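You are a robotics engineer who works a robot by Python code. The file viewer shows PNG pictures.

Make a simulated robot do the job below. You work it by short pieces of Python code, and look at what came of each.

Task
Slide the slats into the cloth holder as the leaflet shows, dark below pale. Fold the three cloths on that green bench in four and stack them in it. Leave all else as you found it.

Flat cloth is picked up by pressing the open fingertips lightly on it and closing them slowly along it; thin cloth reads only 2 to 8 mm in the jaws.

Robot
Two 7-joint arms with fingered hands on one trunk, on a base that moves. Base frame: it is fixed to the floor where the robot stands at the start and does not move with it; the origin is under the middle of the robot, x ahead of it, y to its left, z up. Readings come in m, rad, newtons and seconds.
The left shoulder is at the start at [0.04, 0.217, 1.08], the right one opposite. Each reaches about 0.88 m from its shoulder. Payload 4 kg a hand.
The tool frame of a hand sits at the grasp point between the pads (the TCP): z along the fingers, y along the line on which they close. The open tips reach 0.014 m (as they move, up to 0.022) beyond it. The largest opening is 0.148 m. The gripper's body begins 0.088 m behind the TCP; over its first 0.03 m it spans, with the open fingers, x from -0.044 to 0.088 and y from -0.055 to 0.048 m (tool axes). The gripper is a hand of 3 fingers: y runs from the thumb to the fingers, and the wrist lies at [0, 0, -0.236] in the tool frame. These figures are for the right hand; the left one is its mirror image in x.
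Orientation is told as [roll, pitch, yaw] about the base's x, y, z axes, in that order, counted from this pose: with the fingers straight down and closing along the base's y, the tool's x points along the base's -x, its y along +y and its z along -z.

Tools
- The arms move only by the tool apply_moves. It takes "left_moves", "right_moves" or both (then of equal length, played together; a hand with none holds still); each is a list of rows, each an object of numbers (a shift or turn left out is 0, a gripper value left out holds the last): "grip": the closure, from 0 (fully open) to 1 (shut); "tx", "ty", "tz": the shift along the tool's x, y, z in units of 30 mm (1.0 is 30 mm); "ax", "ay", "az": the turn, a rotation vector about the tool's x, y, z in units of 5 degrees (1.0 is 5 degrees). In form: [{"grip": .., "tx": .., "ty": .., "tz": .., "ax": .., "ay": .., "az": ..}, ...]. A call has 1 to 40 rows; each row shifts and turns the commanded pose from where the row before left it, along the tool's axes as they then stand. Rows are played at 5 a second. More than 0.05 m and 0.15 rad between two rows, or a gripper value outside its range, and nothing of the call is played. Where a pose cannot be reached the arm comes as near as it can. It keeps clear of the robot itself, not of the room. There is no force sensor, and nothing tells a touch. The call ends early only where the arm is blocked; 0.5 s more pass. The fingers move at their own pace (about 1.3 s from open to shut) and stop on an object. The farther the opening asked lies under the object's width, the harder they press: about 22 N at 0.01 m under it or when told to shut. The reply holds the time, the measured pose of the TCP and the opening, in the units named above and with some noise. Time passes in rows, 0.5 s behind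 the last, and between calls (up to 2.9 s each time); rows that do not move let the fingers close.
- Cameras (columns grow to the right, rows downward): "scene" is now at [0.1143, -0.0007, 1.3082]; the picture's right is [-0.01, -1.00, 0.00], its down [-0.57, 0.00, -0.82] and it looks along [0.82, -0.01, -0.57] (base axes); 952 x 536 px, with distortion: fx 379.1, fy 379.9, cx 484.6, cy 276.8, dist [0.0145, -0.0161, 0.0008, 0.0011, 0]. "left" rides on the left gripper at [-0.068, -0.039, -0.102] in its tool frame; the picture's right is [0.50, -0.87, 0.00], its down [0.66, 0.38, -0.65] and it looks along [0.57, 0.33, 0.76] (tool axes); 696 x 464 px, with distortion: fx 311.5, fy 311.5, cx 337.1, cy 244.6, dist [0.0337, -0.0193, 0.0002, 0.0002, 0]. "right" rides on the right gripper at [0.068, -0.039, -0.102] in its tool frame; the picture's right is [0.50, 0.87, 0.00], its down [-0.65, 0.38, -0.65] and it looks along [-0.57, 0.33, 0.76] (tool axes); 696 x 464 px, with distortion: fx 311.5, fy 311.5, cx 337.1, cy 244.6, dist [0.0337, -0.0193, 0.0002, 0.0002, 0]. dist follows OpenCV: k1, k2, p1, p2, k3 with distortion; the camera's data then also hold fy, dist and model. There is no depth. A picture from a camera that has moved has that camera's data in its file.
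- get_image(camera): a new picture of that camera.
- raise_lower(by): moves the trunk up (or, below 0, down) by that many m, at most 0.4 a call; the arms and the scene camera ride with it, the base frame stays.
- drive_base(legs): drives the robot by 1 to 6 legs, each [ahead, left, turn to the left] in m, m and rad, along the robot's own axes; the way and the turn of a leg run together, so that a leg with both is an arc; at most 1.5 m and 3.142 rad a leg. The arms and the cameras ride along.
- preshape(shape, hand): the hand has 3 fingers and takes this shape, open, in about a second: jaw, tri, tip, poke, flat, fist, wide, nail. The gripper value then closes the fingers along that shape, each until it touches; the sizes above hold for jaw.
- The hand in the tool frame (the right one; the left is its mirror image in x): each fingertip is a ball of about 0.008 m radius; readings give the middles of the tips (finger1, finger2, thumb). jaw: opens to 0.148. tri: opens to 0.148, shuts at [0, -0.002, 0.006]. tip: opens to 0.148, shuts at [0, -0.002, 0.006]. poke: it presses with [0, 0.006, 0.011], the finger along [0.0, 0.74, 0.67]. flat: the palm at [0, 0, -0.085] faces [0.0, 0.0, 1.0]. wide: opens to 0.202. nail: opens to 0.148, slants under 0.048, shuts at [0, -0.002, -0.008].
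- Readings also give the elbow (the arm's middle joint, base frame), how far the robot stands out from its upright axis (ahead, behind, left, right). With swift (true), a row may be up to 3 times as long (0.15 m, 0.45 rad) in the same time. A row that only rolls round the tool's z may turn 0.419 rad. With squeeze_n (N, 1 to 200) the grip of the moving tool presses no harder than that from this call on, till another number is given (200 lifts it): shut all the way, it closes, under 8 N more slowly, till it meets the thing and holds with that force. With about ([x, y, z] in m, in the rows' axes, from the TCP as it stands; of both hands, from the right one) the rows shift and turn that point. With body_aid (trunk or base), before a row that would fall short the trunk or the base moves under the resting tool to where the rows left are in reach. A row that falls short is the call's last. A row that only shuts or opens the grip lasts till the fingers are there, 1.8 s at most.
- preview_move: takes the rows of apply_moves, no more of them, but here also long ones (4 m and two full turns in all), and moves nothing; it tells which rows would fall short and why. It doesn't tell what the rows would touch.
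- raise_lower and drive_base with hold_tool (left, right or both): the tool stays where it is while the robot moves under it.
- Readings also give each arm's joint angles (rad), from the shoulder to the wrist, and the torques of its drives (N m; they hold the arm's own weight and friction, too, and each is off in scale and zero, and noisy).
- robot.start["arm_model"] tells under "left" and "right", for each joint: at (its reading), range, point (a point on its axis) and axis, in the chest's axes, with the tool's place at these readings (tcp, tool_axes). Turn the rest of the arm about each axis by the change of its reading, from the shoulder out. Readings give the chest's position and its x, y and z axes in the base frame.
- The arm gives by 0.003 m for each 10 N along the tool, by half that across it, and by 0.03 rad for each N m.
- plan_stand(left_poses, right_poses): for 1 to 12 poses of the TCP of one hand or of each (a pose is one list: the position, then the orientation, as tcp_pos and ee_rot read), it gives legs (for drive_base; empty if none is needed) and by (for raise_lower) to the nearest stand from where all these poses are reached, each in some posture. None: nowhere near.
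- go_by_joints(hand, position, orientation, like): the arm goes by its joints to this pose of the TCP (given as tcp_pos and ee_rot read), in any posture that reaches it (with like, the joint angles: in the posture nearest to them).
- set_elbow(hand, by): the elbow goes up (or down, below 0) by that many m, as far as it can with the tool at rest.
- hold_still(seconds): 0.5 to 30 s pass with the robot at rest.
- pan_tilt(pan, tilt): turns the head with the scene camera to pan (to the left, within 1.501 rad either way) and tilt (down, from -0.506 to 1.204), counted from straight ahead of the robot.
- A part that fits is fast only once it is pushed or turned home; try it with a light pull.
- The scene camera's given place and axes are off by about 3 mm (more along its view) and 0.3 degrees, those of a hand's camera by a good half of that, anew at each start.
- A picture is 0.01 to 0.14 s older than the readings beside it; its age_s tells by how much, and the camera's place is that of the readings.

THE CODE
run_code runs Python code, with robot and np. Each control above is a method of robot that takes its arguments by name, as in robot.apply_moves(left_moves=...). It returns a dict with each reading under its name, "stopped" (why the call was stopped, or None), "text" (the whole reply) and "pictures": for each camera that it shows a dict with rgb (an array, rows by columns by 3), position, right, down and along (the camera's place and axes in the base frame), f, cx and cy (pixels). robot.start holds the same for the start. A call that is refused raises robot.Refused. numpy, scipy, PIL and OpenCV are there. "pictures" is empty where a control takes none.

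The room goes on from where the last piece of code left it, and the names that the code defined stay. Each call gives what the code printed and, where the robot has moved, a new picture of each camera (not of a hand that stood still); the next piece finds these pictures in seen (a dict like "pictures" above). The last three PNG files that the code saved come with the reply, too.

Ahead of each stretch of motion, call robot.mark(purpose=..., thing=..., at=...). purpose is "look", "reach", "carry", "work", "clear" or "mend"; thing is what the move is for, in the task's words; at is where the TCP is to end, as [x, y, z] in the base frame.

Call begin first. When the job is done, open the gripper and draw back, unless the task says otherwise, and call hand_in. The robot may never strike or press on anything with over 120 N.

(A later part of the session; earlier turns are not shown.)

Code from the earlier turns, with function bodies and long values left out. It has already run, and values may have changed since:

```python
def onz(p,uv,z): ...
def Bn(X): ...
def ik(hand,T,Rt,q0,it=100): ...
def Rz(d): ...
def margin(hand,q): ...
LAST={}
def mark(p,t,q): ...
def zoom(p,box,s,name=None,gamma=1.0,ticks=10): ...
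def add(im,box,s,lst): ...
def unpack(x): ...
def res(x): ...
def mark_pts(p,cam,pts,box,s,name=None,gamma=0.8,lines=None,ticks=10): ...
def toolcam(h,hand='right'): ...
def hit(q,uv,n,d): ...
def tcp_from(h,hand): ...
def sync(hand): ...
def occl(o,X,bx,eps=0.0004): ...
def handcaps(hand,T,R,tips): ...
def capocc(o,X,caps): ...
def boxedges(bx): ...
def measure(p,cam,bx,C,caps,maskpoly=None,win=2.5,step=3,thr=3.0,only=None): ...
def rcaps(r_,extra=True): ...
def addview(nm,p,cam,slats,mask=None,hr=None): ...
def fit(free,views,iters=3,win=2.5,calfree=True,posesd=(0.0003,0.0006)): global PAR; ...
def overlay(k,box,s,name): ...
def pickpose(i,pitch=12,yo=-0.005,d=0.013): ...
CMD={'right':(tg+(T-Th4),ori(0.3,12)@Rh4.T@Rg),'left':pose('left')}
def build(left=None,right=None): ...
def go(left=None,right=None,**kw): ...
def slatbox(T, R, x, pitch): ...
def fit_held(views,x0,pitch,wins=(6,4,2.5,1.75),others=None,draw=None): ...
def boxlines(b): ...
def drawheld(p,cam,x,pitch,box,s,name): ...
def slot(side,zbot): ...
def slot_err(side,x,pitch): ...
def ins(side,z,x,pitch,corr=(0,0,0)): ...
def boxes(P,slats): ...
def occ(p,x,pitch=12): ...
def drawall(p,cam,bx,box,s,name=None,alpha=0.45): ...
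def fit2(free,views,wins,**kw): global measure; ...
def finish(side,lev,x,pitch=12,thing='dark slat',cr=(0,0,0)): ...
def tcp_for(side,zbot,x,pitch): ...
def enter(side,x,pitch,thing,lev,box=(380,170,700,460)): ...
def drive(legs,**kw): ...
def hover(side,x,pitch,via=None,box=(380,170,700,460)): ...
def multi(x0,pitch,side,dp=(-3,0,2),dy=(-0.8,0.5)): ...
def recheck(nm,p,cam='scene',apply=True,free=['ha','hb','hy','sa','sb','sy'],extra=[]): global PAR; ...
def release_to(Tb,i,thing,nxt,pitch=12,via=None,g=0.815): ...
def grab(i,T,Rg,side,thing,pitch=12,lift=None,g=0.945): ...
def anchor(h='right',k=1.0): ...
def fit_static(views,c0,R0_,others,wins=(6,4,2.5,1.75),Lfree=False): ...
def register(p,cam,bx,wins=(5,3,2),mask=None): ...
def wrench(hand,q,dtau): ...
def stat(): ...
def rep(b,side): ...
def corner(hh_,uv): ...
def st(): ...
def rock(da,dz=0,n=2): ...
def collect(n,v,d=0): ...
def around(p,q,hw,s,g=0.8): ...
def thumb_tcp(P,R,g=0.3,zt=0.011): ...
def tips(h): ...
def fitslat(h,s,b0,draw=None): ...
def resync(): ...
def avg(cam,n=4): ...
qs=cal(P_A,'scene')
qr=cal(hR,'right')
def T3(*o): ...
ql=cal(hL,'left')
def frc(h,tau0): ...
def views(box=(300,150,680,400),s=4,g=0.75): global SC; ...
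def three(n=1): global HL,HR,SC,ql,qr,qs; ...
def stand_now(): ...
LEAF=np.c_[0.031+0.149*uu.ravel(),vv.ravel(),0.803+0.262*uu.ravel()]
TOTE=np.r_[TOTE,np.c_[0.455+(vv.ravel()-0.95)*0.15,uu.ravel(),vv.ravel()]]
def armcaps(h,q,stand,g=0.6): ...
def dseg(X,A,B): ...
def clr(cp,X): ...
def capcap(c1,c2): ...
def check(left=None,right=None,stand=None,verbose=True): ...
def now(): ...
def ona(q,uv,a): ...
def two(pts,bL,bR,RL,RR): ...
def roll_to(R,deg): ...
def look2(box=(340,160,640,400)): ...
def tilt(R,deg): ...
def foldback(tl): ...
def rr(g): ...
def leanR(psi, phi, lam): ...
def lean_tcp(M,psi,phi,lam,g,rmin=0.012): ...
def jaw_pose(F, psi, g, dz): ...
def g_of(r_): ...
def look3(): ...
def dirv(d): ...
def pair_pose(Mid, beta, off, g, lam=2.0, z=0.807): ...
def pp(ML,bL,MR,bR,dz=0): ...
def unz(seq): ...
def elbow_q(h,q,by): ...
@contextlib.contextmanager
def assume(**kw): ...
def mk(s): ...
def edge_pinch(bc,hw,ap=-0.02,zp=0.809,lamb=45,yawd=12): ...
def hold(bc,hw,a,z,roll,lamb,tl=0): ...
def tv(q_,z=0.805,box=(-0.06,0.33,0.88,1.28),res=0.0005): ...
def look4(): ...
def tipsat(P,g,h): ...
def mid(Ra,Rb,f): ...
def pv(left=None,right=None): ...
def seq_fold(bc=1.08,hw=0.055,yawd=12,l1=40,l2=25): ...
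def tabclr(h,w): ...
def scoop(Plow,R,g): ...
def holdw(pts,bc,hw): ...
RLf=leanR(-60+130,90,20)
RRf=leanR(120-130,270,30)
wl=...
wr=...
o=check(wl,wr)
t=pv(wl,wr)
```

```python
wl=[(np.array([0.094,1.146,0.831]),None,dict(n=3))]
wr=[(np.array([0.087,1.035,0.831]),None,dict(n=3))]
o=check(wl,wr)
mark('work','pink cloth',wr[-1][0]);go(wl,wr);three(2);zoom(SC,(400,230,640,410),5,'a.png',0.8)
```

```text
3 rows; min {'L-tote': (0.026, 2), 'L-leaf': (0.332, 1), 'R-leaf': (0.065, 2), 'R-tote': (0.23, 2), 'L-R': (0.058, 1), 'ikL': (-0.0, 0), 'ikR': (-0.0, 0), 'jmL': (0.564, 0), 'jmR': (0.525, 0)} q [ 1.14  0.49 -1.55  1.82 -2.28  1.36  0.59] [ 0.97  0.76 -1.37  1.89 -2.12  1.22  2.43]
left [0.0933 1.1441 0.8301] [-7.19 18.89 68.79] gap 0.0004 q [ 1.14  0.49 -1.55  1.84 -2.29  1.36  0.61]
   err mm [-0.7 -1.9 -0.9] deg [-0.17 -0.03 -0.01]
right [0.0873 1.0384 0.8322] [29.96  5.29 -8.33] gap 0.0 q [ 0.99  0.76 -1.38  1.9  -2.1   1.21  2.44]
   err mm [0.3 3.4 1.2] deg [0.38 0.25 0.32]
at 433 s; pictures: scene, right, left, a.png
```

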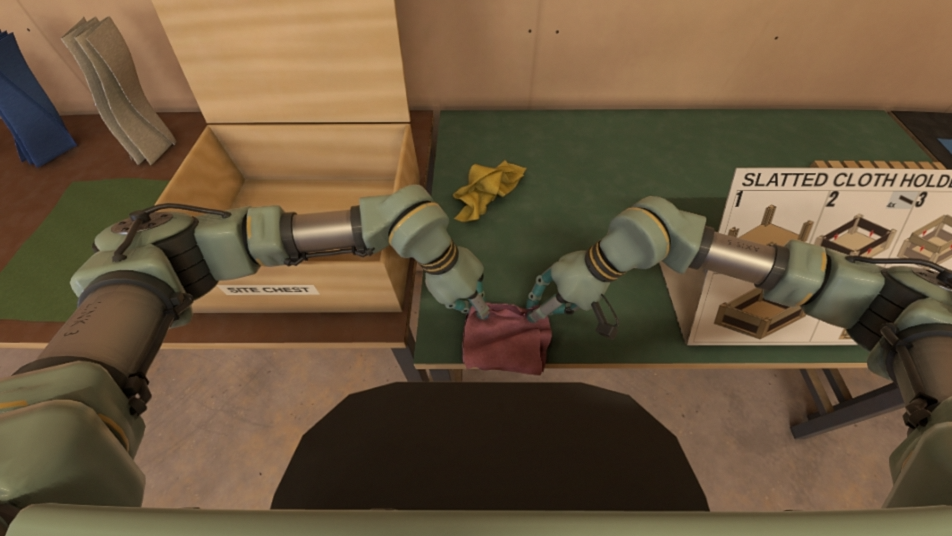

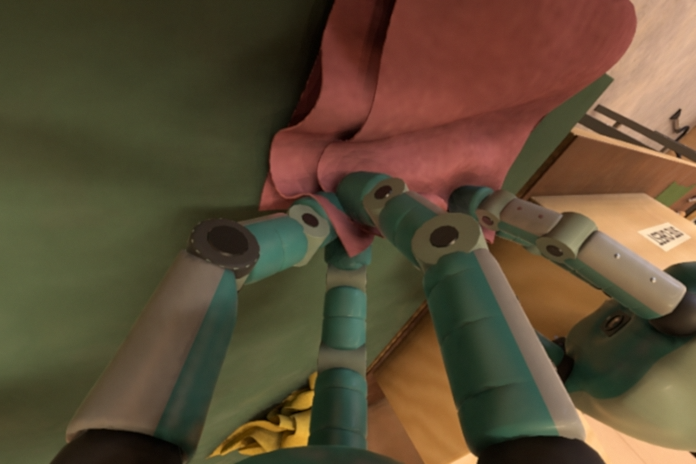

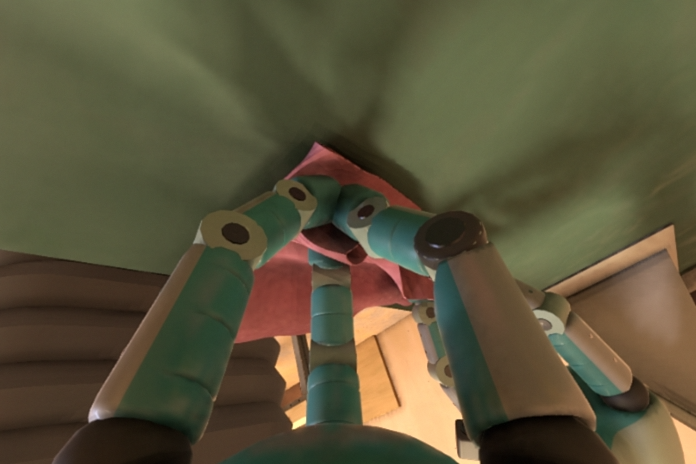

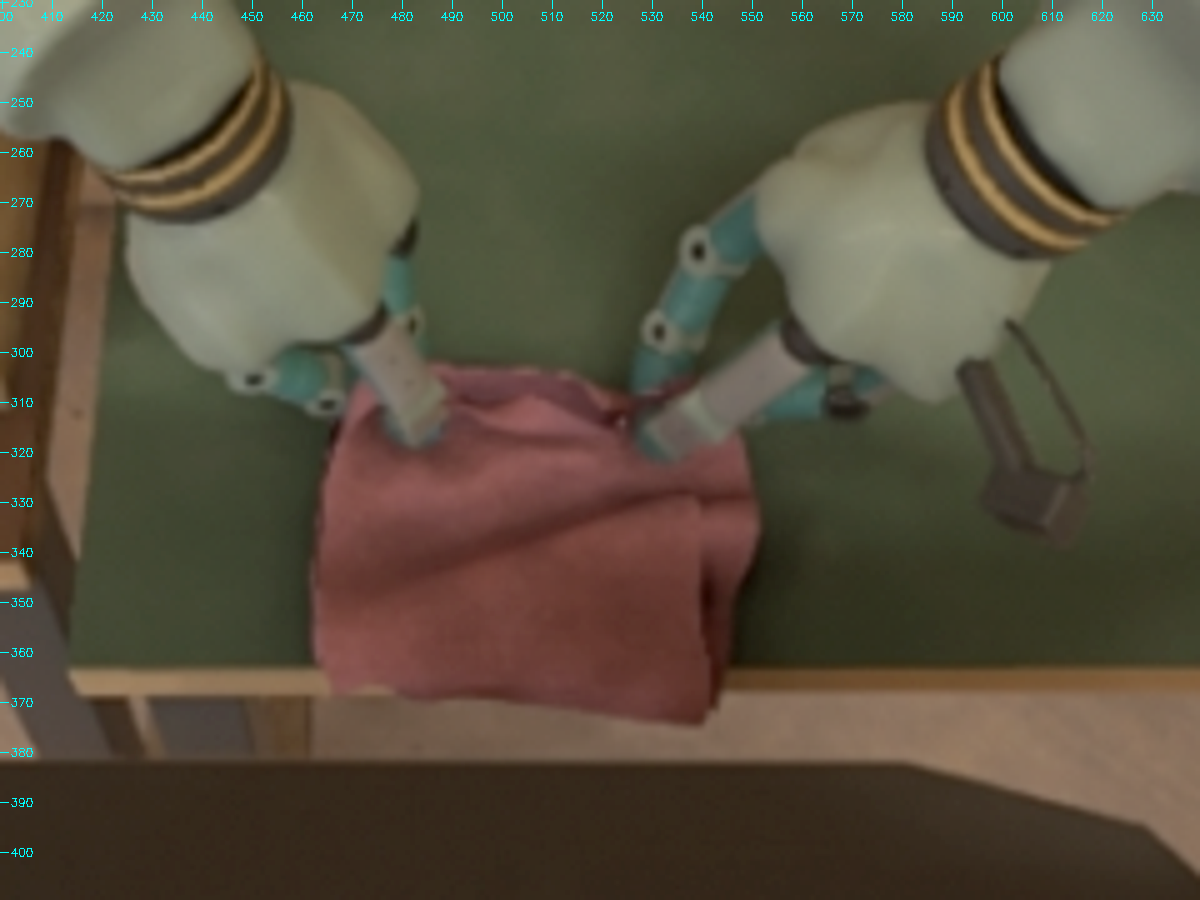

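```python
RLf2=leanR(-60+125,90,8)
wl=[(np.array([0.090,1.146,0.835]),None,dict(n=3,g=0.8)),(np.array([0.092,1.172,0.834]),RLf2,dict(n=3)),(np.array([0.06,1.18,0.89]),leanR(50,90,15),dict(n=3,g=0.7))]
wr=[(np.array([0.082,1.035,0.838]),None,dict(n=3,g=0.8)),(np.array([0.083,1.005,0.840]),None,dict(n=3)),(np.array([0.05,0.985,0.885]),leanR(15,270,30),dict(n=3,g=0.7))]
o=check(wl,wr);t=pv(wl,wr);print(t);print(tabclr('left',wl),tabclr('right',wr))
if 'every row' in t and o[:,:5].min()>0.008:
    mark('clear','pink cloth',wr[-1][0]);go(wl,wr);three(2);zoom(SC,(400,230,640,410),5,'a.png',0.8)
```

```text
9 rows; min {'L-tote': (0.025, 6), 'L-leaf': (0.332, 2), 'R-leaf': (0.063, 5), 'R-tote': (0.224, 2), 'L-R': (0.056, 2), 'ikL': (-0.0, 0), 'ikR': (-0.0, 5), 'jmL': (0.456, 8), 'jmR': (0.409, 8)} q [ 1.33  0.57 -1.63  2.06 -2.24  1.47  0.38] [ 1.08  0.96 -1.4   2.1  -2.02  1.22  2.03]
every row is in reach
[0.013 0.013 0.013 0.014 0.015 0.016 0.033 0.05  0.068] [0.013 0.013 0.013 0.013 0.014 0.015 0.028 0.042 0.056]
left [0.0602 1.1782 0.8899] [-10.03  11.14  49.  ] gap 0.044 q [ 1.34  0.57 -1.63  2.07 -2.26  1.48  0.39]
   err mm [ 0.2 -1.8 -0.1] deg [ 0.06 -0.38  0.03]
right [0.0504 0.9861 0.8863] [29.23 -7.48 13.08] gap 0.0439 q [ 1.07  0.97 -1.38  2.13 -2.03  1.23  2.04]
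   err mm [0.4 1.1 1.3] deg [ 0.09 -0.03  0.02]
at 435 s; pictures: scene, right, left, a.png
```

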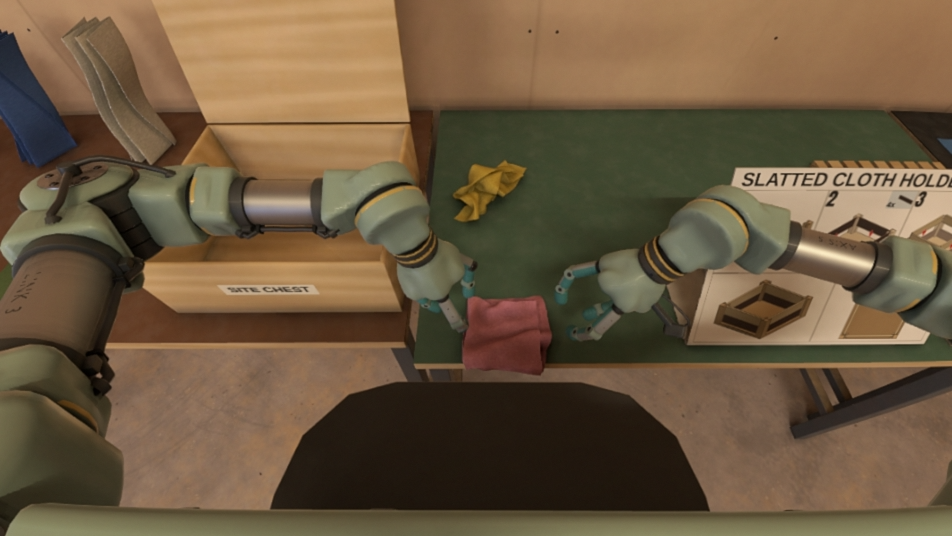

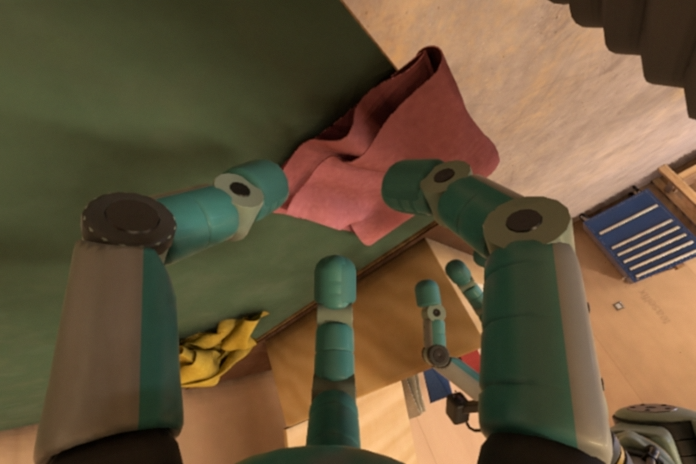

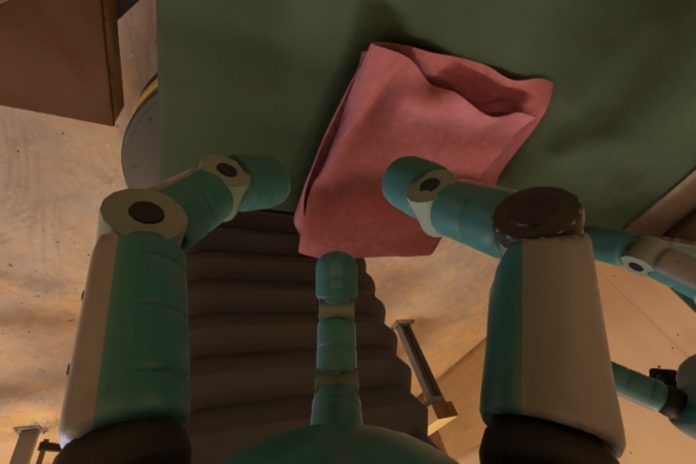

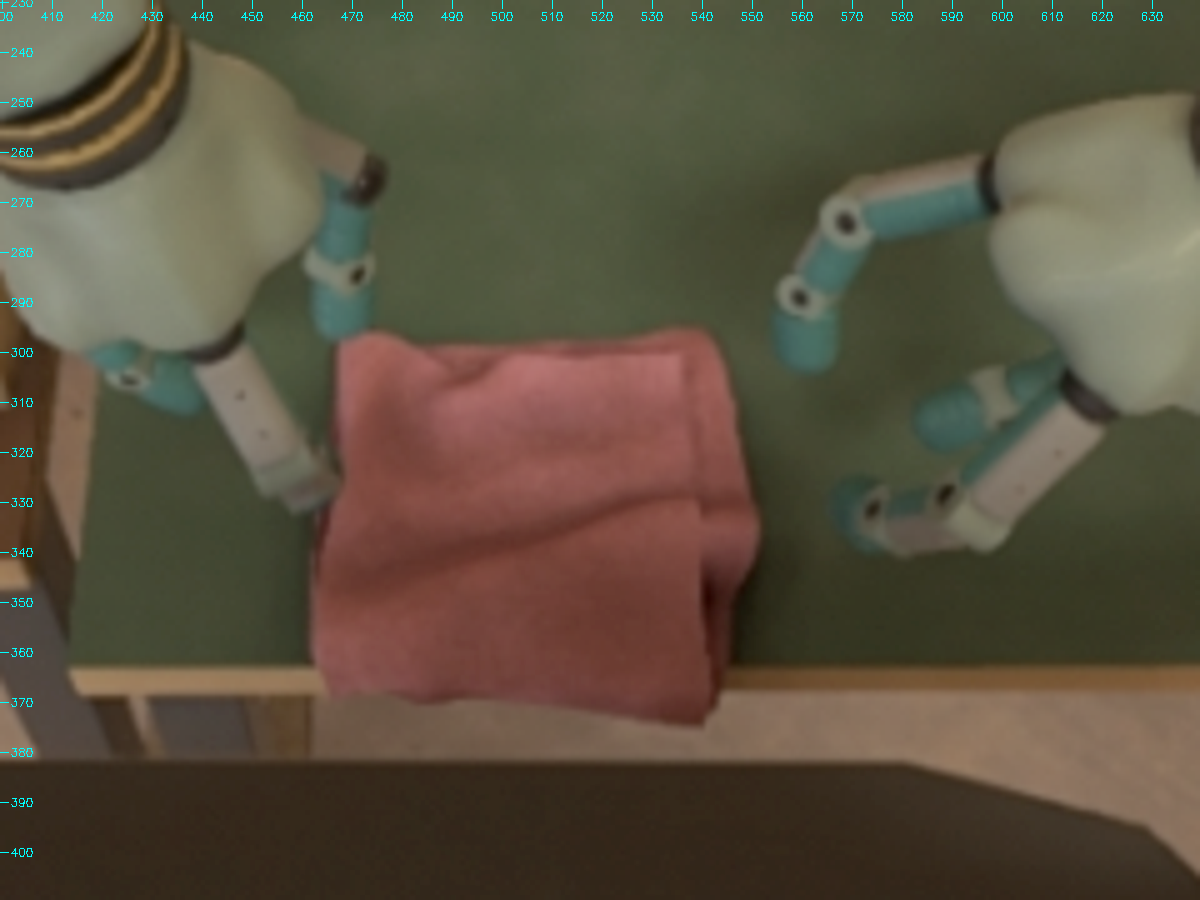

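```python
print(TOTE,LEAF)
print('right crease end',T3((qs,(540,374)),(qr,(434,46)),(ql,(432,255))))
print('left crease end',T3((qs,(466,368)),(ql,(299,252))),T3((qs,(466,368)),(qr,(498,160))))
zoom(HR,(260,20,520,260),4,'a.png',0.7);zoom(HL,(280,20,570,280),4,'b.png',0.7)
```

```text
[[0.1    1.284  0.8   ]
 [0.1101 1.284  0.8   ]
 [0.1203 1.284  0.8   ]
 ...
 [0.5075 1.6997 1.3   ]
 [0.5075 1.7099 1.3   ]
 [0.5075 1.72   1.3   ]] [[0.031  0.35   0.803 ]
 [0.0365 0.35   0.8127]
 [0.042  0.35   0.8224]
 ...
 [0.169  0.783  1.0456]
 [0.1745 0.783  1.0553]
 [0.18   0.783  1.065 ]]
right crease end (array([-0.0222,  1.0343,  0.8102]), [array([ 3.4, -1.8]), array([4.8, 2.3]), array([-5.9, -2.1])])
left crease end (array([-0.0203,  1.1617,  0.8239]), [array([ 0.3, -0.1]), array([-0.7,  0.1])]) (array([-0.0191,  1.1624,  0.8239]), [array([-0.1, -0.8]), array([ 1. , -1.5])])
at 435 s; pictures: a.png, b.png
```

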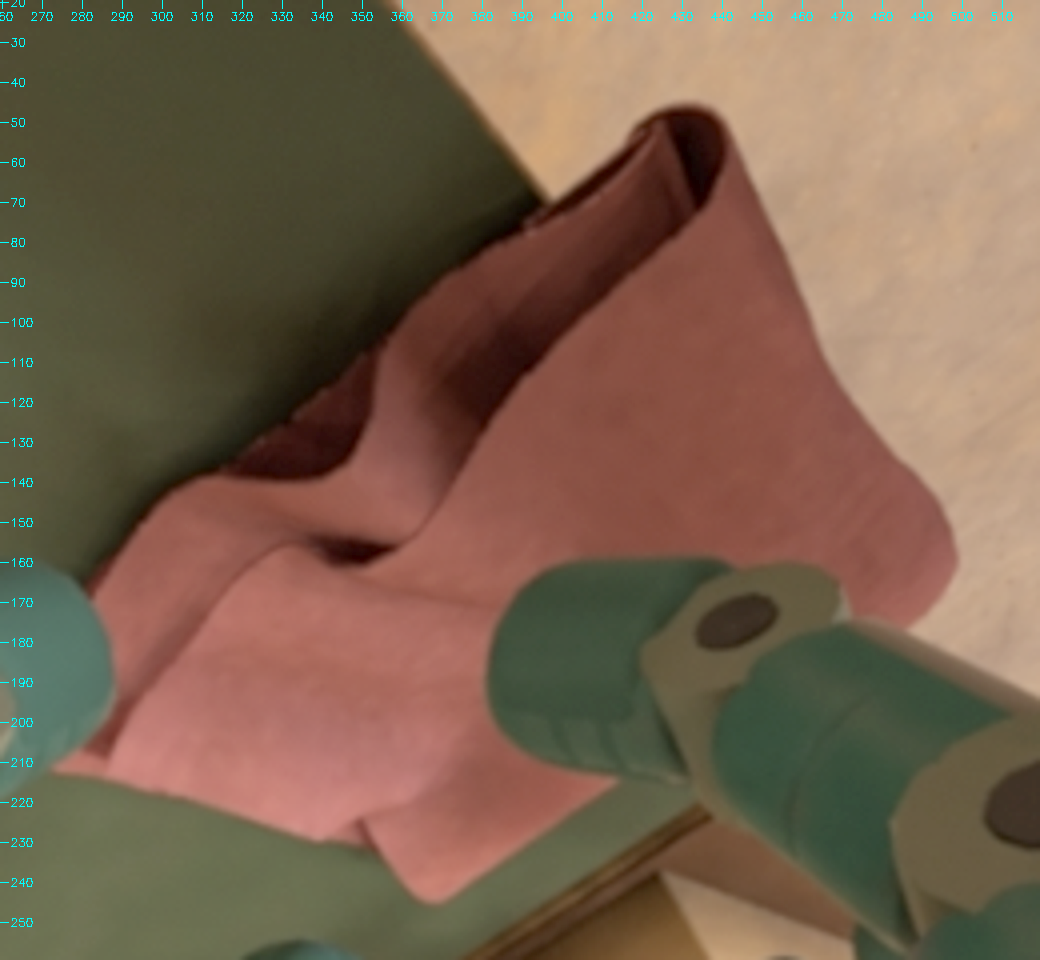

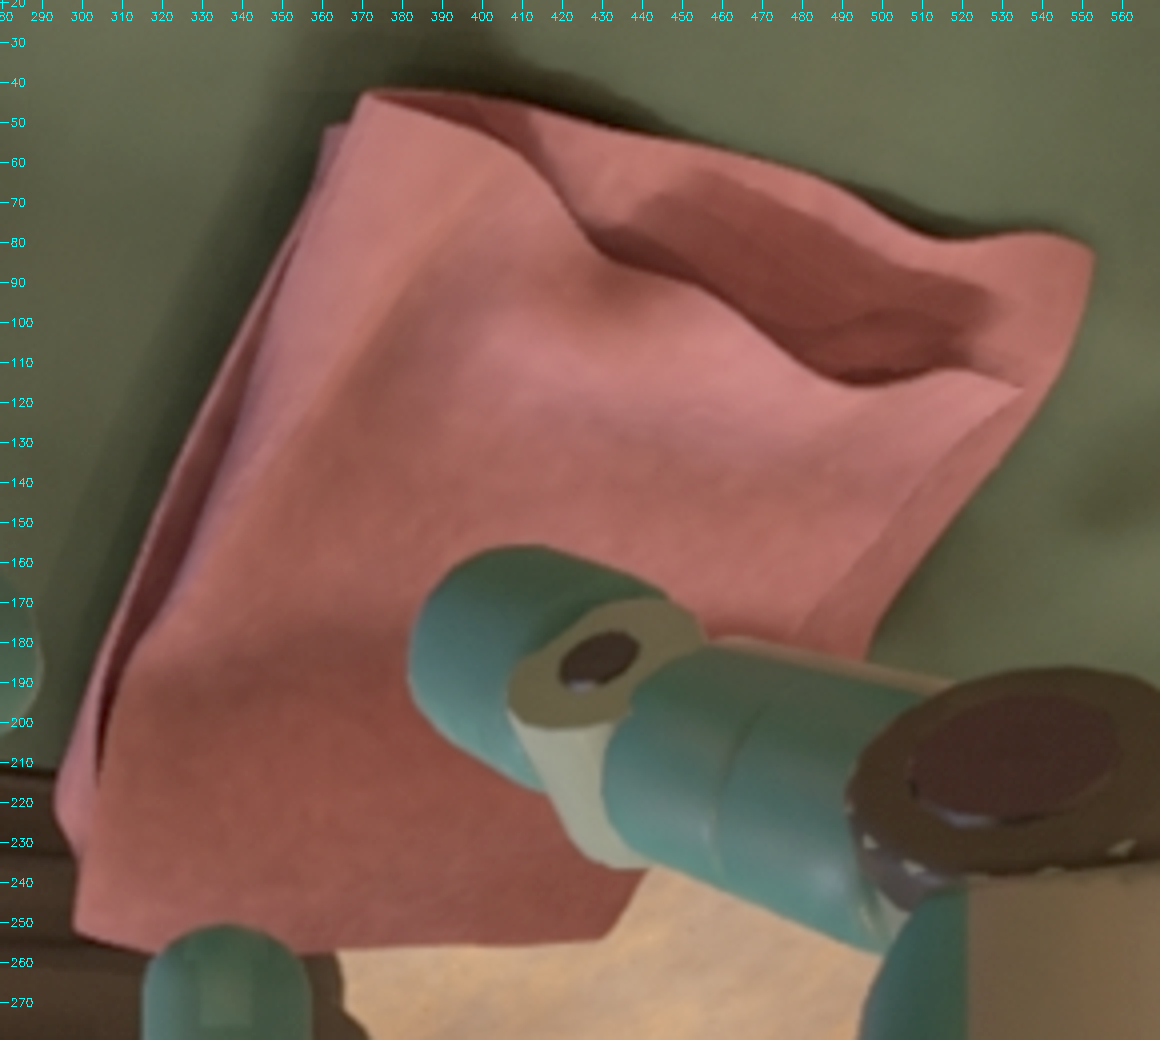

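```python
def boxpts(a0,a1,b0,b1,z0,z1,d=0.008):
    g=[np.linspace(x,y,max(2,int((y-x)/d)+1)) for x,y in((a0,a1),(b0,b1),(z0,z1))];return np.array(np.meshgrid(*g)).reshape(3,-1).T
HOLD=np.vstack([boxpts(0.040,0.050,0.044,0.299,0.86,0.904),boxpts(0.285,0.295,0.044,0.299,0.86,0.904),boxpts(0.04,0.295,0.044,0.054,0.86,0.904),boxpts(0.04,0.295,0.289,0.299,0.86,0.904)]+[boxpts(a,a+0.03,b,b+0.03,0.86,0.908) for a in(0.028,0.277) for b in(0.032,0.281)])
def evalpose(PL,PR,stand,qL,qR,g=0.8):
    Rc=Rz(stand[3]);c=np.array(stand[:3])
    a,ea=ik('left',Rc.T@(PL[0]-c),Rc.T@PL[1],qL,60);b,eb=ik('right',Rc.T@(PR[0]-c),Rc.T@PR[1],qR,60)
    ca,cb=armcaps('left',a,stand,g),armcaps('right',b,stand,g)
    return dict(leaf=clr(ca,LEAF),hL=clr(ca,HOLD),hR=clr(cb,HOLD),LR=capcap(ca,cb),ik=-max(ea,eb),jm=min(margin('left',a).min(),margin('right',b).min())),a,b
qL0,qR0=np.array(LAST['left_joint angles']),np.array(LAST['right_joint angles'])
for nm,ah,pl,pr in(('toward',0.115,-60,120),('away',0.215,30,30)):
  for lL,lR in((8,30),(15,25),(25,25)):
    for tl in(0,15,30):
      for stand in((-0.336,0.17,1.30,0),(-0.336,0.05,1.30,0),(-0.336,0.3,1.30,0)):
        PL=(np.array([ah,0.1713+0.046,0.878]),tilt(leanR(pl,90,lL),tl));PR=(np.array([ah,0.1713-0.046,0.878]),tilt(leanR(pr,270,lR),tl))
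        e,a,b=evalpose(PL,PR,stand,qL0,qR0)
        if stand[1]==0.17 or e['leaf']>0.03: print(nm,lL,lR,tl,stand[1],{k:round(float(v),3) for k,v in e.items()})
```

```text
toward 8 30 0 0.17 {'leaf': 0.062, 'hL': 0.001, 'hR': -0.014, 'LR': 0.005, 'ik': -0.0, 'jm': 0.531}
toward 8 30 0 0.05 {'leaf': 0.062, 'hL': 0.001, 'hR': -0.014, 'LR': 0.005, 'ik': -0.0, 'jm': 0.503}
toward 8 30 0 0.3 {'leaf': 0.059, 'hL': 0.001, 'hR': -0.014, 'LR': 0.005, 'ik': -0.0, 'jm': 0.419}
toward 8 30 15 0.17 {'leaf': 0.061, 'hL': -0.003, 'hR': -0.013, 'LR': 0.005, 'ik': -0.0, 'jm': 0.356}
toward 8 30 15 0.05 {'leaf': 0.061, 'hL': -0.003, 'hR': -0.013, 'LR': 0.005, 'ik': -0.0, 'jm': 0.319}
toward 8 30 15 0.3 {'leaf': 0.061, 'hL': -0.003, 'hR': -0.013, 'LR': 0.005, 'ik': -0.0, 'jm': 0.389}
toward 8 30 30 0.17 {'leaf': 0.082, 'hL': -0.002, 'hR': -0.011, 'LR': 0.075, 'ik': -0.128, 'jm': 0.02}
toward 8 30 30 0.3 {'leaf': 0.06, 'hL': -0.015, 'hR': -0.013, 'LR': 0.005, 'ik': -0.0, 'jm': 0.086}
toward 15 25 0 0.17 {'leaf': 0.04, 'hL': -0.005, 'hR': -0.011, 'LR': 0.012, 'ik': -0.0, 'jm': 0.561}
toward 15 25 0 0.05 {'leaf': 0.04, 'hL': -0.005, 'hR': -0.011, 'LR': 0.012, 'ik': -0.0, 'jm': 0.545}
toward 15 25 0 0.3 {'leaf': 0.04, 'hL': -0.005, 'hR': -0.011, 'LR': 0.012, 'ik': -0.0, 'jm': 0.5}
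toward 15 25 15 0.17 {'leaf': 0.055, 'hL': -0.005, 'hR': -0.011, 'LR': 0.012, 'ik': -0.0, 'jm': 0.332}
toward 15 25 15 0.05 {'leaf': 0.055, 'hL': -0.005, 'hR': -0.011, 'LR': 0.012, 'ik': -0.0, 'jm': 0.307}
toward 15 25 15 0.3 {'leaf': 0.055, 'hL': -0.005, 'hR': -0.011, 'LR': 0.012, 'ik': -0.0, 'jm': 0.43}
toward 15 25 30 0.17 {'leaf': -0.011, 'hL': 0.02, 'hR': -0.012, 'LR': 0.186, 'ik': -0.137, 'jm': 0.269}
toward 15 25 30 0.3 {'leaf': 0.119, 'hL': 0.018, 'hR': -0.014, 'LR': -0.015, 'ik': -0.053, 'jm': 0.02}
toward 25 25 0 0.17 {'leaf': 0.012, 'hL': -0.011, 'hR': -0.011, 'LR': 0.036, 'ik': -0.0, 'jm': 0.584}
toward 25 25 15 0.17 {'leaf': 0.035, 'hL': -0.01, 'hR': -0.011, 'LR': 0.036, 'ik': -0.0, 'jm': 0.339}
toward 25 25 15 0.05 {'leaf': 0.035, 'hL': -0.01, 'hR': -0.011, 'LR': 0.036, 'ik': -0.0, 'jm': 0.307}
toward 25 25 15 0.3 {'leaf': 0.035, 'hL': -0.01, 'hR': -0.011, 'LR': 0.036, 'ik': -0.0, 'jm': 0.348}
toward 25 25 30 0.17 {'leaf': -0.029, 'hL': -0.011, 'hR': -0.012, 'LR': 0.219, 'ik': -0.118, 'jm': 0.352}
toward 25 25 30 0.05 {'leaf': 0.045, 'hL': -0.013, 'hR': 0.008, 'LR': 0.111, 'ik': -0.147, 'jm': 0.02}
away 8 30 0 0.17 {'leaf': 0.029, 'hL': 0.008, 'hR': -0.008, 'LR': 0.006, 'ik': -0.0, 'jm': 0.664}
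away 8 30 0 0.05 {'leaf': 0.036, 'hL': 0.008, 'hR': -0.008, 'LR': 0.006, 'ik': -0.0, 'jm': 0.552}
away 8 30 15 0.17 {'leaf': 0.034, 'hL': 0.011, 'hR': -0.006, 'LR': 0.006, 'ik': -0.0, 'jm': 0.478}
away 8 30 15 0.05 {'leaf': 0.043, 'hL': 0.011, 'hR': -0.006, 'LR': 0.006, 'ik': -0.0, 'jm': 0.55}
away 8 30 15 0.3 {'leaf': 0.031, 'hL': 0.011, 'hR': -0.006, 'LR': 0.006, 'ik': -0.0, 'jm': 0.418}
away 8 30 30 0.17 {'leaf': 0.055, 'hL': 0.012, 'hR': -0.005, 'LR': 0.006, 'ik': -0.0, 'jm': 0.11}
away 8 30 30 0.05 {'leaf': 0.055, 'hL': 0.012, 'hR': -0.013, 'LR': 0.058, 'ik': -0.071, 'jm': 0.082}
away 8 30 30 0.3 {'leaf': 0.054, 'hL': 0.012, 'hR': -0.005, 'LR': 0.006, 'ik': -0.0, 'jm': 0.225}
away 15 25 0 0.17 {'leaf': 0.011, 'hL': 0.003, 'hR': -0.004, 'LR': 0.006, 'ik': -0.0, 'jm': 0.729}
away 15 25 15 0.17 {'leaf': 0.017, 'hL': 0.004, 'hR': -0.003, 'LR': 0.006, 'ik': -0.0, 'jm': 0.541}
away 15 25 30 0.17 {'leaf': 0.034, 'hL': 0.006, 'hR': -0.002, 'LR': 0.006, 'ik': -0.0, 'jm': 0.067}
away 15 25 30 0.05 {'leaf': 0.034, 'hL': 0.006, 'hR': 0.004, 'LR': 0.011, 'ik': -0.047, 'jm': 0.167}
away 15 25 30 0.3 {'leaf': 0.034, 'hL': 0.006, 'hR': -0.002, 'LR': 0.006, 'ik': -0.0, 'jm': 0.174}
away 25 25 0 0.17 {'leaf': -0.013, 'hL': -0.004, 'hR': -0.004, 'LR': 0.015, 'ik': -0.0, 'jm': 0.798}
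away 25 25 15 0.17 {'leaf': -0.022, 'hL': -0.002, 'hR': -0.003, 'LR': 0.015, 'ik': -0.0, 'jm': 0.609}
away 25 25 30 0.17 {'leaf': 0.002, 'hL': -0.002, 'hR': -0.002, 'LR': 0.015, 'ik': -0.0, 'jm': 0.183}
at 435 s; pictures: none, as the robot has not moved
```

```python
from scipy.optimize import minimize
def hcaps(h,T,R,g):
    r_=rr(g);tp=[[r_*.866,r_*.5,.006],[-r_*.866,r_*.5,.006],[0,-r_,.006]];sx=1 if h=='right' else -1
    w=T+R@np.array([0,0,-0.236])
    return handcaps(h,T,R,tp)+[(T+R@np.array([0.04*sx,-0.023,-0.14]),T+R@np.array([0.075*sx,-0.043,-0.11]),0.022),(w,w+1e-4,0.065)]
HS=HOLD[(HOLD[:,2]>0.862)]
def hp2(x,ah,z,hw):
    pl,pr,lL,lR,tL,tR,db=x
    return (np.array([ah,0.1713+db/1000+hw,z]),tilt(leanR(pl,90,lL),tL)),(np.array([ah,0.1713+db/1000-hw,z]),tilt(leanR(pr,270,lR),tR))
def sc(x,ah,z,hw,g=0.84):
    PL,PR=hp2(x,ah,z,hw);ca,cb=hcaps('left',*PL,g),hcaps('right',*PR,g)
    return np.array([clr(ca,HS),clr(cb,HS),capcap(ca,cb),clr(ca,LEAF)-0.01])
for z in(0.85,0.87):
  for x0 in([-60,60,8,8,0,0,-8],[0,120,8,8,0,0,8],[0,60,12,12,0,0,0]):
    f=lambda x:-np.log(np.exp(-sc(x,0.125,z,0.047)/0.002).sum())*-0.002+2e-6*(x[4]**2+x[5]**2)
    r_=minimize(f,x0,method='Nelder-Mead',options=dict(maxfev=300,initial_simplex=np.vstack([x0,np.array(x0)+np.diag([8,8,4,4,5,5,4])])))
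    print(z,sc(x0,0.125,z,0.047).round(3),r_.x.round(1),sc(r_.x,0.125,z,0.047).round(3))
```

```text
0.85 [ 0.007  0.015 -0.038  0.046] [-49.6  59.3  15.   11.5  -9.5   9.5 -12.8] [0.008 0.007 0.008 0.011]
0.85 [0.015 0.006 0.015 0.032] [  0.1 123.1   4.5  11.    3.1   2.3  14.9] [0.012 0.012 0.014 0.041]
0.85 [ 0.015  0.015 -0.02   0.025] [ -0.1  90.1   0.9   3.7 -25.4  15.7  10.8] [0.019 0.019 0.017 0.051]
0.87 [ 0.007  0.015 -0.038  0.051] [-46.1  59.6  14.9  13.5 -11.6   2.5 -12.4] [0.009 0.008 0.008 0.014]
0.87 [0.015 0.006 0.015 0.038] [  0.7 118.5  -0.   15.7   1.7  -3.5  19.4] [0.012 0.013 0.015 0.047]
0.87 [ 0.015  0.015 -0.02   0.03 ] [ 16.3  76.6  -0.9  10.2 -11.8  16.7   3.5] [0.015 0.014 0.016 0.062]
at 435 s; pictures: none, as the robot has not moved
```

```python
for z in(0.85,0.865):
  for hw in(0.033,0.037,0.041):
    for x in([-60,120,14,14,0,0,0],[-60,120,18,18,0,0,0],[-45,105,15,15,0,0,0],[-45,135,13,13,0,0,0],[-20,130,10,14,0,0,8]):
        print(z,hw,x,sc(x,0.125,z,hw,0.85).round(3))
```

```text
0.85 0.033 [-60, 120, 14, 14, 0, 0, 0] [ 0.009  0.009 -0.039  0.029]
0.85 0.033 [-60, 120, 18, 18, 0, 0, 0] [ 0.005  0.005 -0.021  0.015]
0.85 0.033 [-45, 105, 15, 15, 0, 0, 0] [ 0.01   0.009 -0.026  0.025]
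0.85 0.033 [-45, 135, 13, 13, 0, 0, 0] [ 0.012  0.01  -0.034  0.033]
0.85 0.033 [-20, 130, 10, 14, 0, 0, 8] [ 0.016  0.012 -0.004  0.037]
0.85 0.037 [-60, 120, 14, 14, 0, 0, 0] [ 0.005  0.005 -0.031  0.026]
0.85 0.037 [-60, 120, 18, 18, 0, 0, 0] [ 0.001  0.001 -0.013  0.011]
0.85 0.037 [-45, 105, 15, 15, 0, 0, 0] [ 0.006  0.005 -0.019  0.022]
0.85 0.037 [-45, 135, 13, 13, 0, 0, 0] [ 0.008  0.007 -0.027  0.029]
0.85 0.037 [-20, 130, 10, 14, 0, 0, 8] [0.012 0.011 0.002 0.033]
0.85 0.041 [-60, 120, 14, 14, 0, 0, 0] [ 0.001  0.001 -0.023  0.022]
0.85 0.041 [-60, 120, 18, 18, 0, 0, 0] [-0.002 -0.003 -0.005  0.008]
0.85 0.041 [-45, 105, 15, 15, 0, 0, 0] [ 0.002  0.001 -0.012  0.019]
0.85 0.041 [-45, 135, 13, 13, 0, 0, 0] [ 0.004  0.003 -0.02   0.026]
0.85 0.041 [-20, 130, 10, 14, 0, 0, 8] [0.008 0.01  0.008 0.03 ]
0.865 0.033 [-60, 120, 14, 14, 0, 0, 0] [ 0.01   0.009 -0.039  0.033]
0.865 0.033 [-60, 120, 18, 18, 0, 0, 0] [ 0.007  0.006 -0.021  0.019]
0.865 0.033 [-45, 105, 15, 15, 0, 0, 0] [ 0.01   0.01  -0.026  0.03 ]
0.865 0.033 [-45, 135, 13, 13, 0, 0, 0] [ 0.012  0.01  -0.034  0.037]
0.865 0.033 [-20, 130, 10, 14, 0, 0, 8] [ 0.016  0.012 -0.004  0.041]
0.865 0.037 [-60, 120, 14, 14, 0, 0, 0] [ 0.006  0.005 -0.031  0.03 ]
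0.865 0.037 [-60, 120, 18, 18, 0, 0, 0] [ 0.003  0.002 -0.013  0.016]
0.865 0.037 [-45, 105, 15, 15, 0, 0, 0] [ 0.006  0.006 -0.019  0.026]
0.865 0.037 [-45, 135, 13, 13, 0, 0, 0] [ 0.008  0.007 -0.027  0.033]
0.865 0.037 [-20, 130, 10, 14, 0, 0, 8] [0.012 0.012 0.002 0.037]
0.865 0.041 [-60, 120, 14, 14, 0, 0, 0] [ 0.002  0.001 -0.023  0.027]
0.865 0.041 [-60, 120, 18, 18, 0, 0, 0] [-0.001 -0.002 -0.005  0.013]
0.865 0.041 [-45, 105, 15, 15, 0, 0, 0] [ 0.002  0.002 -0.012  0.023]
0.865 0.041 [-45, 135, 13, 13, 0, 0, 0] [ 0.004  0.003 -0.02   0.03 ]
0.865 0.041 [-20, 130, 10, 14, 0, 0, 8] [0.008 0.01  0.008 0.034]
at 435 s; pictures: none, as the robot has not moved
```

```python
for z in(0.85,0.87):
  for hw in(0.033,0.037,0.041):
    for x in([60,0,13,13,0,0,0],[60,0,16,16,0,0,0],[45,15,13,13,0,0,0],[40,-20,11,11,0,0,0],[80,20,11,11,0,0,0],[30,-30,10,10,0,0,0]):
        print(z,hw,x,sc(x,0.125,z,hw,0.85).round(3))
```

```text
0.85 0.033 [60, 0, 13, 13, 0, 0, 0] [0.01  0.01  0.004 0.033]
0.85 0.033 [60, 0, 16, 16, 0, 0, 0] [0.007 0.007 0.009 0.022]
0.85 0.033 [45, 15, 13, 13, 0, 0, 0] [ 0.01   0.01  -0.017  0.033]
0.85 0.033 [40, -20, 11, 11, 0, 0, 0] [ 0.009  0.014 -0.     0.04 ]
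0.85 0.033 [80, 20, 11, 11, 0, 0, 0] [ 0.014  0.009 -0.     0.04 ]
0.85 0.033 [30, -30, 10, 10, 0, 0, 0] [ 0.009  0.018 -0.004  0.044]
0.85 0.037 [60, 0, 13, 13, 0, 0, 0] [0.006 0.006 0.012 0.029]
0.85 0.037 [60, 0, 16, 16, 0, 0, 0] [0.004 0.003 0.017 0.019]
0.85 0.037 [45, 15, 13, 13, 0, 0, 0] [ 0.008  0.007 -0.009  0.029]
0.85 0.037 [40, -20, 11, 11, 0, 0, 0] [0.009 0.01  0.008 0.037]
0.85 0.037 [80, 20, 11, 11, 0, 0, 0] [0.01  0.009 0.008 0.037]
0.85 0.037 [30, -30, 10, 10, 0, 0, 0] [0.009 0.014 0.004 0.04 ]
0.85 0.041 [60, 0, 13, 13, 0, 0, 0] [0.002 0.002 0.02  0.026]
0.85 0.041 [60, 0, 16, 16, 0, 0, 0] [-0.    -0.001  0.025  0.015]
0.85 0.041 [45, 15, 13, 13, 0, 0, 0] [ 0.004  0.003 -0.001  0.026]
0.85 0.041 [40, -20, 11, 11, 0, 0, 0] [0.006 0.006 0.016 0.033]
0.85 0.041 [80, 20, 11, 11, 0, 0, 0] [0.006 0.006 0.016 0.033]
0.85 0.041 [30, -30, 10, 10, 0, 0, 0] [0.009 0.01  0.012 0.037]
0.87 0.033 [60, 0, 13, 13, 0, 0, 0] [0.01  0.01  0.004 0.038]
0.87 0.033 [60, 0, 16, 16, 0, 0, 0] [0.008 0.008 0.009 0.028]
0.87 0.033 [45, 15, 13, 13, 0, 0, 0] [ 0.012  0.011 -0.017  0.038]
0.87 0.033 [40, -20, 11, 11, 0, 0, 0] [ 0.011  0.014 -0.     0.045]
0.87 0.033 [80, 20, 11, 11, 0, 0, 0] [ 0.014  0.011 -0.     0.045]
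0.87 0.033 [30, -30, 10, 10, 0, 0, 0] [ 0.01   0.018 -0.004  0.049]
0.87 0.037 [60, 0, 13, 13, 0, 0, 0] [0.006 0.006 0.012 0.035]
0.87 0.037 [60, 0, 16, 16, 0, 0, 0] [0.004 0.004 0.017 0.024]
0.87 0.037 [45, 15, 13, 13, 0, 0, 0] [ 0.008  0.007 -0.009  0.035]
0.87 0.037 [40, -20, 11, 11, 0, 0, 0] [0.01  0.01  0.008 0.042]
0.87 0.037 [80, 20, 11, 11, 0, 0, 0] [0.01  0.01  0.008 0.041]
0.87 0.037 [30, -30, 10, 10, 0, 0, 0] [0.009 0.014 0.004 0.046]
0.87 0.041 [60, 0, 13, 13, 0, 0, 0] [0.002 0.002 0.02  0.032]
0.87 0.041 [60, 0, 16, 16, 0, 0, 0] [ 0.    -0.     0.025  0.021]
0.87 0.041 [45, 15, 13, 13, 0, 0, 0] [ 0.004  0.003 -0.001  0.032]
0.87 0.041 [40, -20, 11, 11, 0, 0, 0] [0.006 0.006 0.016 0.039]
0.87 0.041 [80, 20, 11, 11, 0, 0, 0] [0.006 0.006 0.016 0.038]
0.87 0.041 [30, -30, 10, 10, 0, 0, 0] [0.009 0.01  0.012 0.042]
at 435 s; pictures: none, as the robot has not moved
```

```python
def scoop(Plow,R,g):
    r_=rr(g);ts=[R@np.array(t) for t in [[r_*.866,r_*.5,.006],[-r_*.866,r_*.5,.006],[0,-r_,.006]]]
    return np.array(Plow)-min(ts,key=lambda t:t[2])
RRs=leanR(-6,264,50);RLs=leanR(64,94,50)
wr=[(np.array([-0.005,0.985,0.855]),mid(CMD['right'][1],RRs,0.7),dict(n=3,g=0.6)),(scoop([-0.024,0.985,0.788],RRs,0.58),RRs,dict(n=3,g=0.58)),(scoop([-0.015,1.030,0.783],RRs,0.58),RRs,dict(n=3))]
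wl=[(np.array([-0.005,1.185,0.862]),mid(CMD['left'][1],RLs,0.6),dict(n=3,g=0.6)),(scoop([-0.026,1.205,0.795],RLs,0.58),RLs,dict(n=3,g=0.58)),(scoop([-0.015,1.165,0.791],RLs,0.58),RLs,dict(n=3))]
for w,h in((wr,'right'),(wl,'left')): print(tipsat(w[-1][:2],0.58,h).round(3),tabclr(h,w))
o=check(wl,wr);t=pv(wl,wr);print(t)
print(o[:,0].round(3))
```

```text
[[-0.045  1.071  0.828]
 [ 0.023  1.064  0.828]
 [-0.015  1.03   0.783]] [0.043 0.029 0.016 0.007 0.009 0.016 0.013 0.01  0.007]
[[-0.046  1.125  0.836]
 [-0.015  1.165  0.791]
 [ 0.021  1.13   0.836]] [0.054 0.04  0.026 0.015 0.012 0.018 0.014 0.011 0.007]
9 rows; min {'L-tote': (-0.006, 1), 'L-leaf': (0.336, 8), 'R-leaf': (0.084, 0), 'R-tote': (0.221, 8), 'L-R': (0.031, 8), 'ikL': (-0.0, 5), 'ikR': (-0.0, 2), 'jmL': (0.26, 2), 'jmR': (0.336, 2)} q [ 0.72  0.8  -1.42  2.13 -2.26  0.73  0.55] [ 0.6   0.95 -1.3   2.12 -2.07  0.7   2.41]
every row is in reach
[ 0.013 -0.006  0.009  0.018  0.027  0.036  0.032  0.029  0.03 ]
at 435 s; pictures: scene
```

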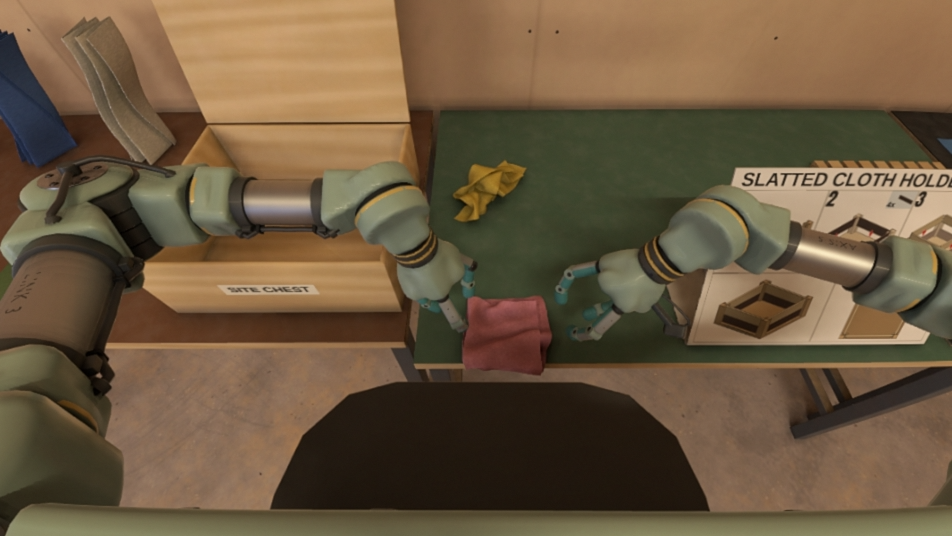

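```python
wr=[(np.array([-0.016,0.985,0.86]),mid(CMD['right'][1],RRs,0.6),dict(n=3,g=0.6)),(scoop([-0.026,0.985,0.788],RRs,0.58),RRs,dict(n=4,g=0.58)),(scoop([-0.015,1.032,0.783],RRs,0.58),RRs,dict(n=3))]
wl=[(np.array([-0.016,1.172,0.868]),mid(CMD['left'][1],RLs,0.3),dict(n=3,g=0.6)),(scoop([-0.027,1.20,0.795],RLs,0.58),RLs,dict(n=4,g=0.58)),(scoop([-0.015,1.163,0.791],RLs,0.58),RLs,dict(n=3))]
for w,h in((wr,'right'),(wl,'left')): print(tabclr(h,w))
o=check(wl,wr);t=pv(wl,wr);print(t)
if 'every row' in t and o[:,:5].min()>0.012:
    mark('reach','pink cloth',wr[-1][0]);go(wl,wr);print(tips('left').round(4),tips('right').round(4));three(2);zoom(SC,(400,230,640,410),5,'a.png',0.8)
```

```text
[0.045 0.033 0.024 0.017 0.013 0.015 0.018 0.014 0.011 0.007]
[0.058 0.048 0.039 0.028 0.019 0.016 0.019 0.015 0.011 0.007]
10 rows; min {'L-tote': (0.019, 1), 'L-leaf': (0.334, 9), 'R-leaf': (0.089, 0), 'R-tote': (0.219, 9), 'L-R': (0.027, 9), 'ikL': (-0.0, 6), 'ikR': (-0.0, 2), 'jmL': (0.211, 2), 'jmR': (0.282, 2)} q [ 0.75  0.8  -1.45  2.13 -2.27  0.72  0.58] [ 0.61  0.94 -1.3   2.13 -2.08  0.69  2.42]
every row is in reach
left [-0.0145  1.1431  0.825 ] [-30.66  41.63  52.02] gap 0.0611 q [ 0.75  0.8  -1.45  2.15 -2.29  0.72  0.59]
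   err mm [-0.9  0.6  0.2] deg [ 0.01  0.12 -0.14]
right [-0.0135  1.0529  0.8164] [50.12 -0.14 -5.94] gap 0.061 q [ 0.62  0.95 -1.32  2.14 -2.09  0.67  2.44]
   err mm [-0.6  0.5 -0.4] deg [ 0.1  -0.15  0.06]
[[-0.0174  1.1626  0.791 ]
 [-0.0477  1.1241  0.8368]
 [ 0.0204  1.1288  0.8354]] [[-0.0453  1.0739  0.8279]
 [ 0.0212  1.0656  0.8276]
 [-0.0157  1.0324  0.7824]]
at 438 s; pictures: scene, right, left, a.png
```

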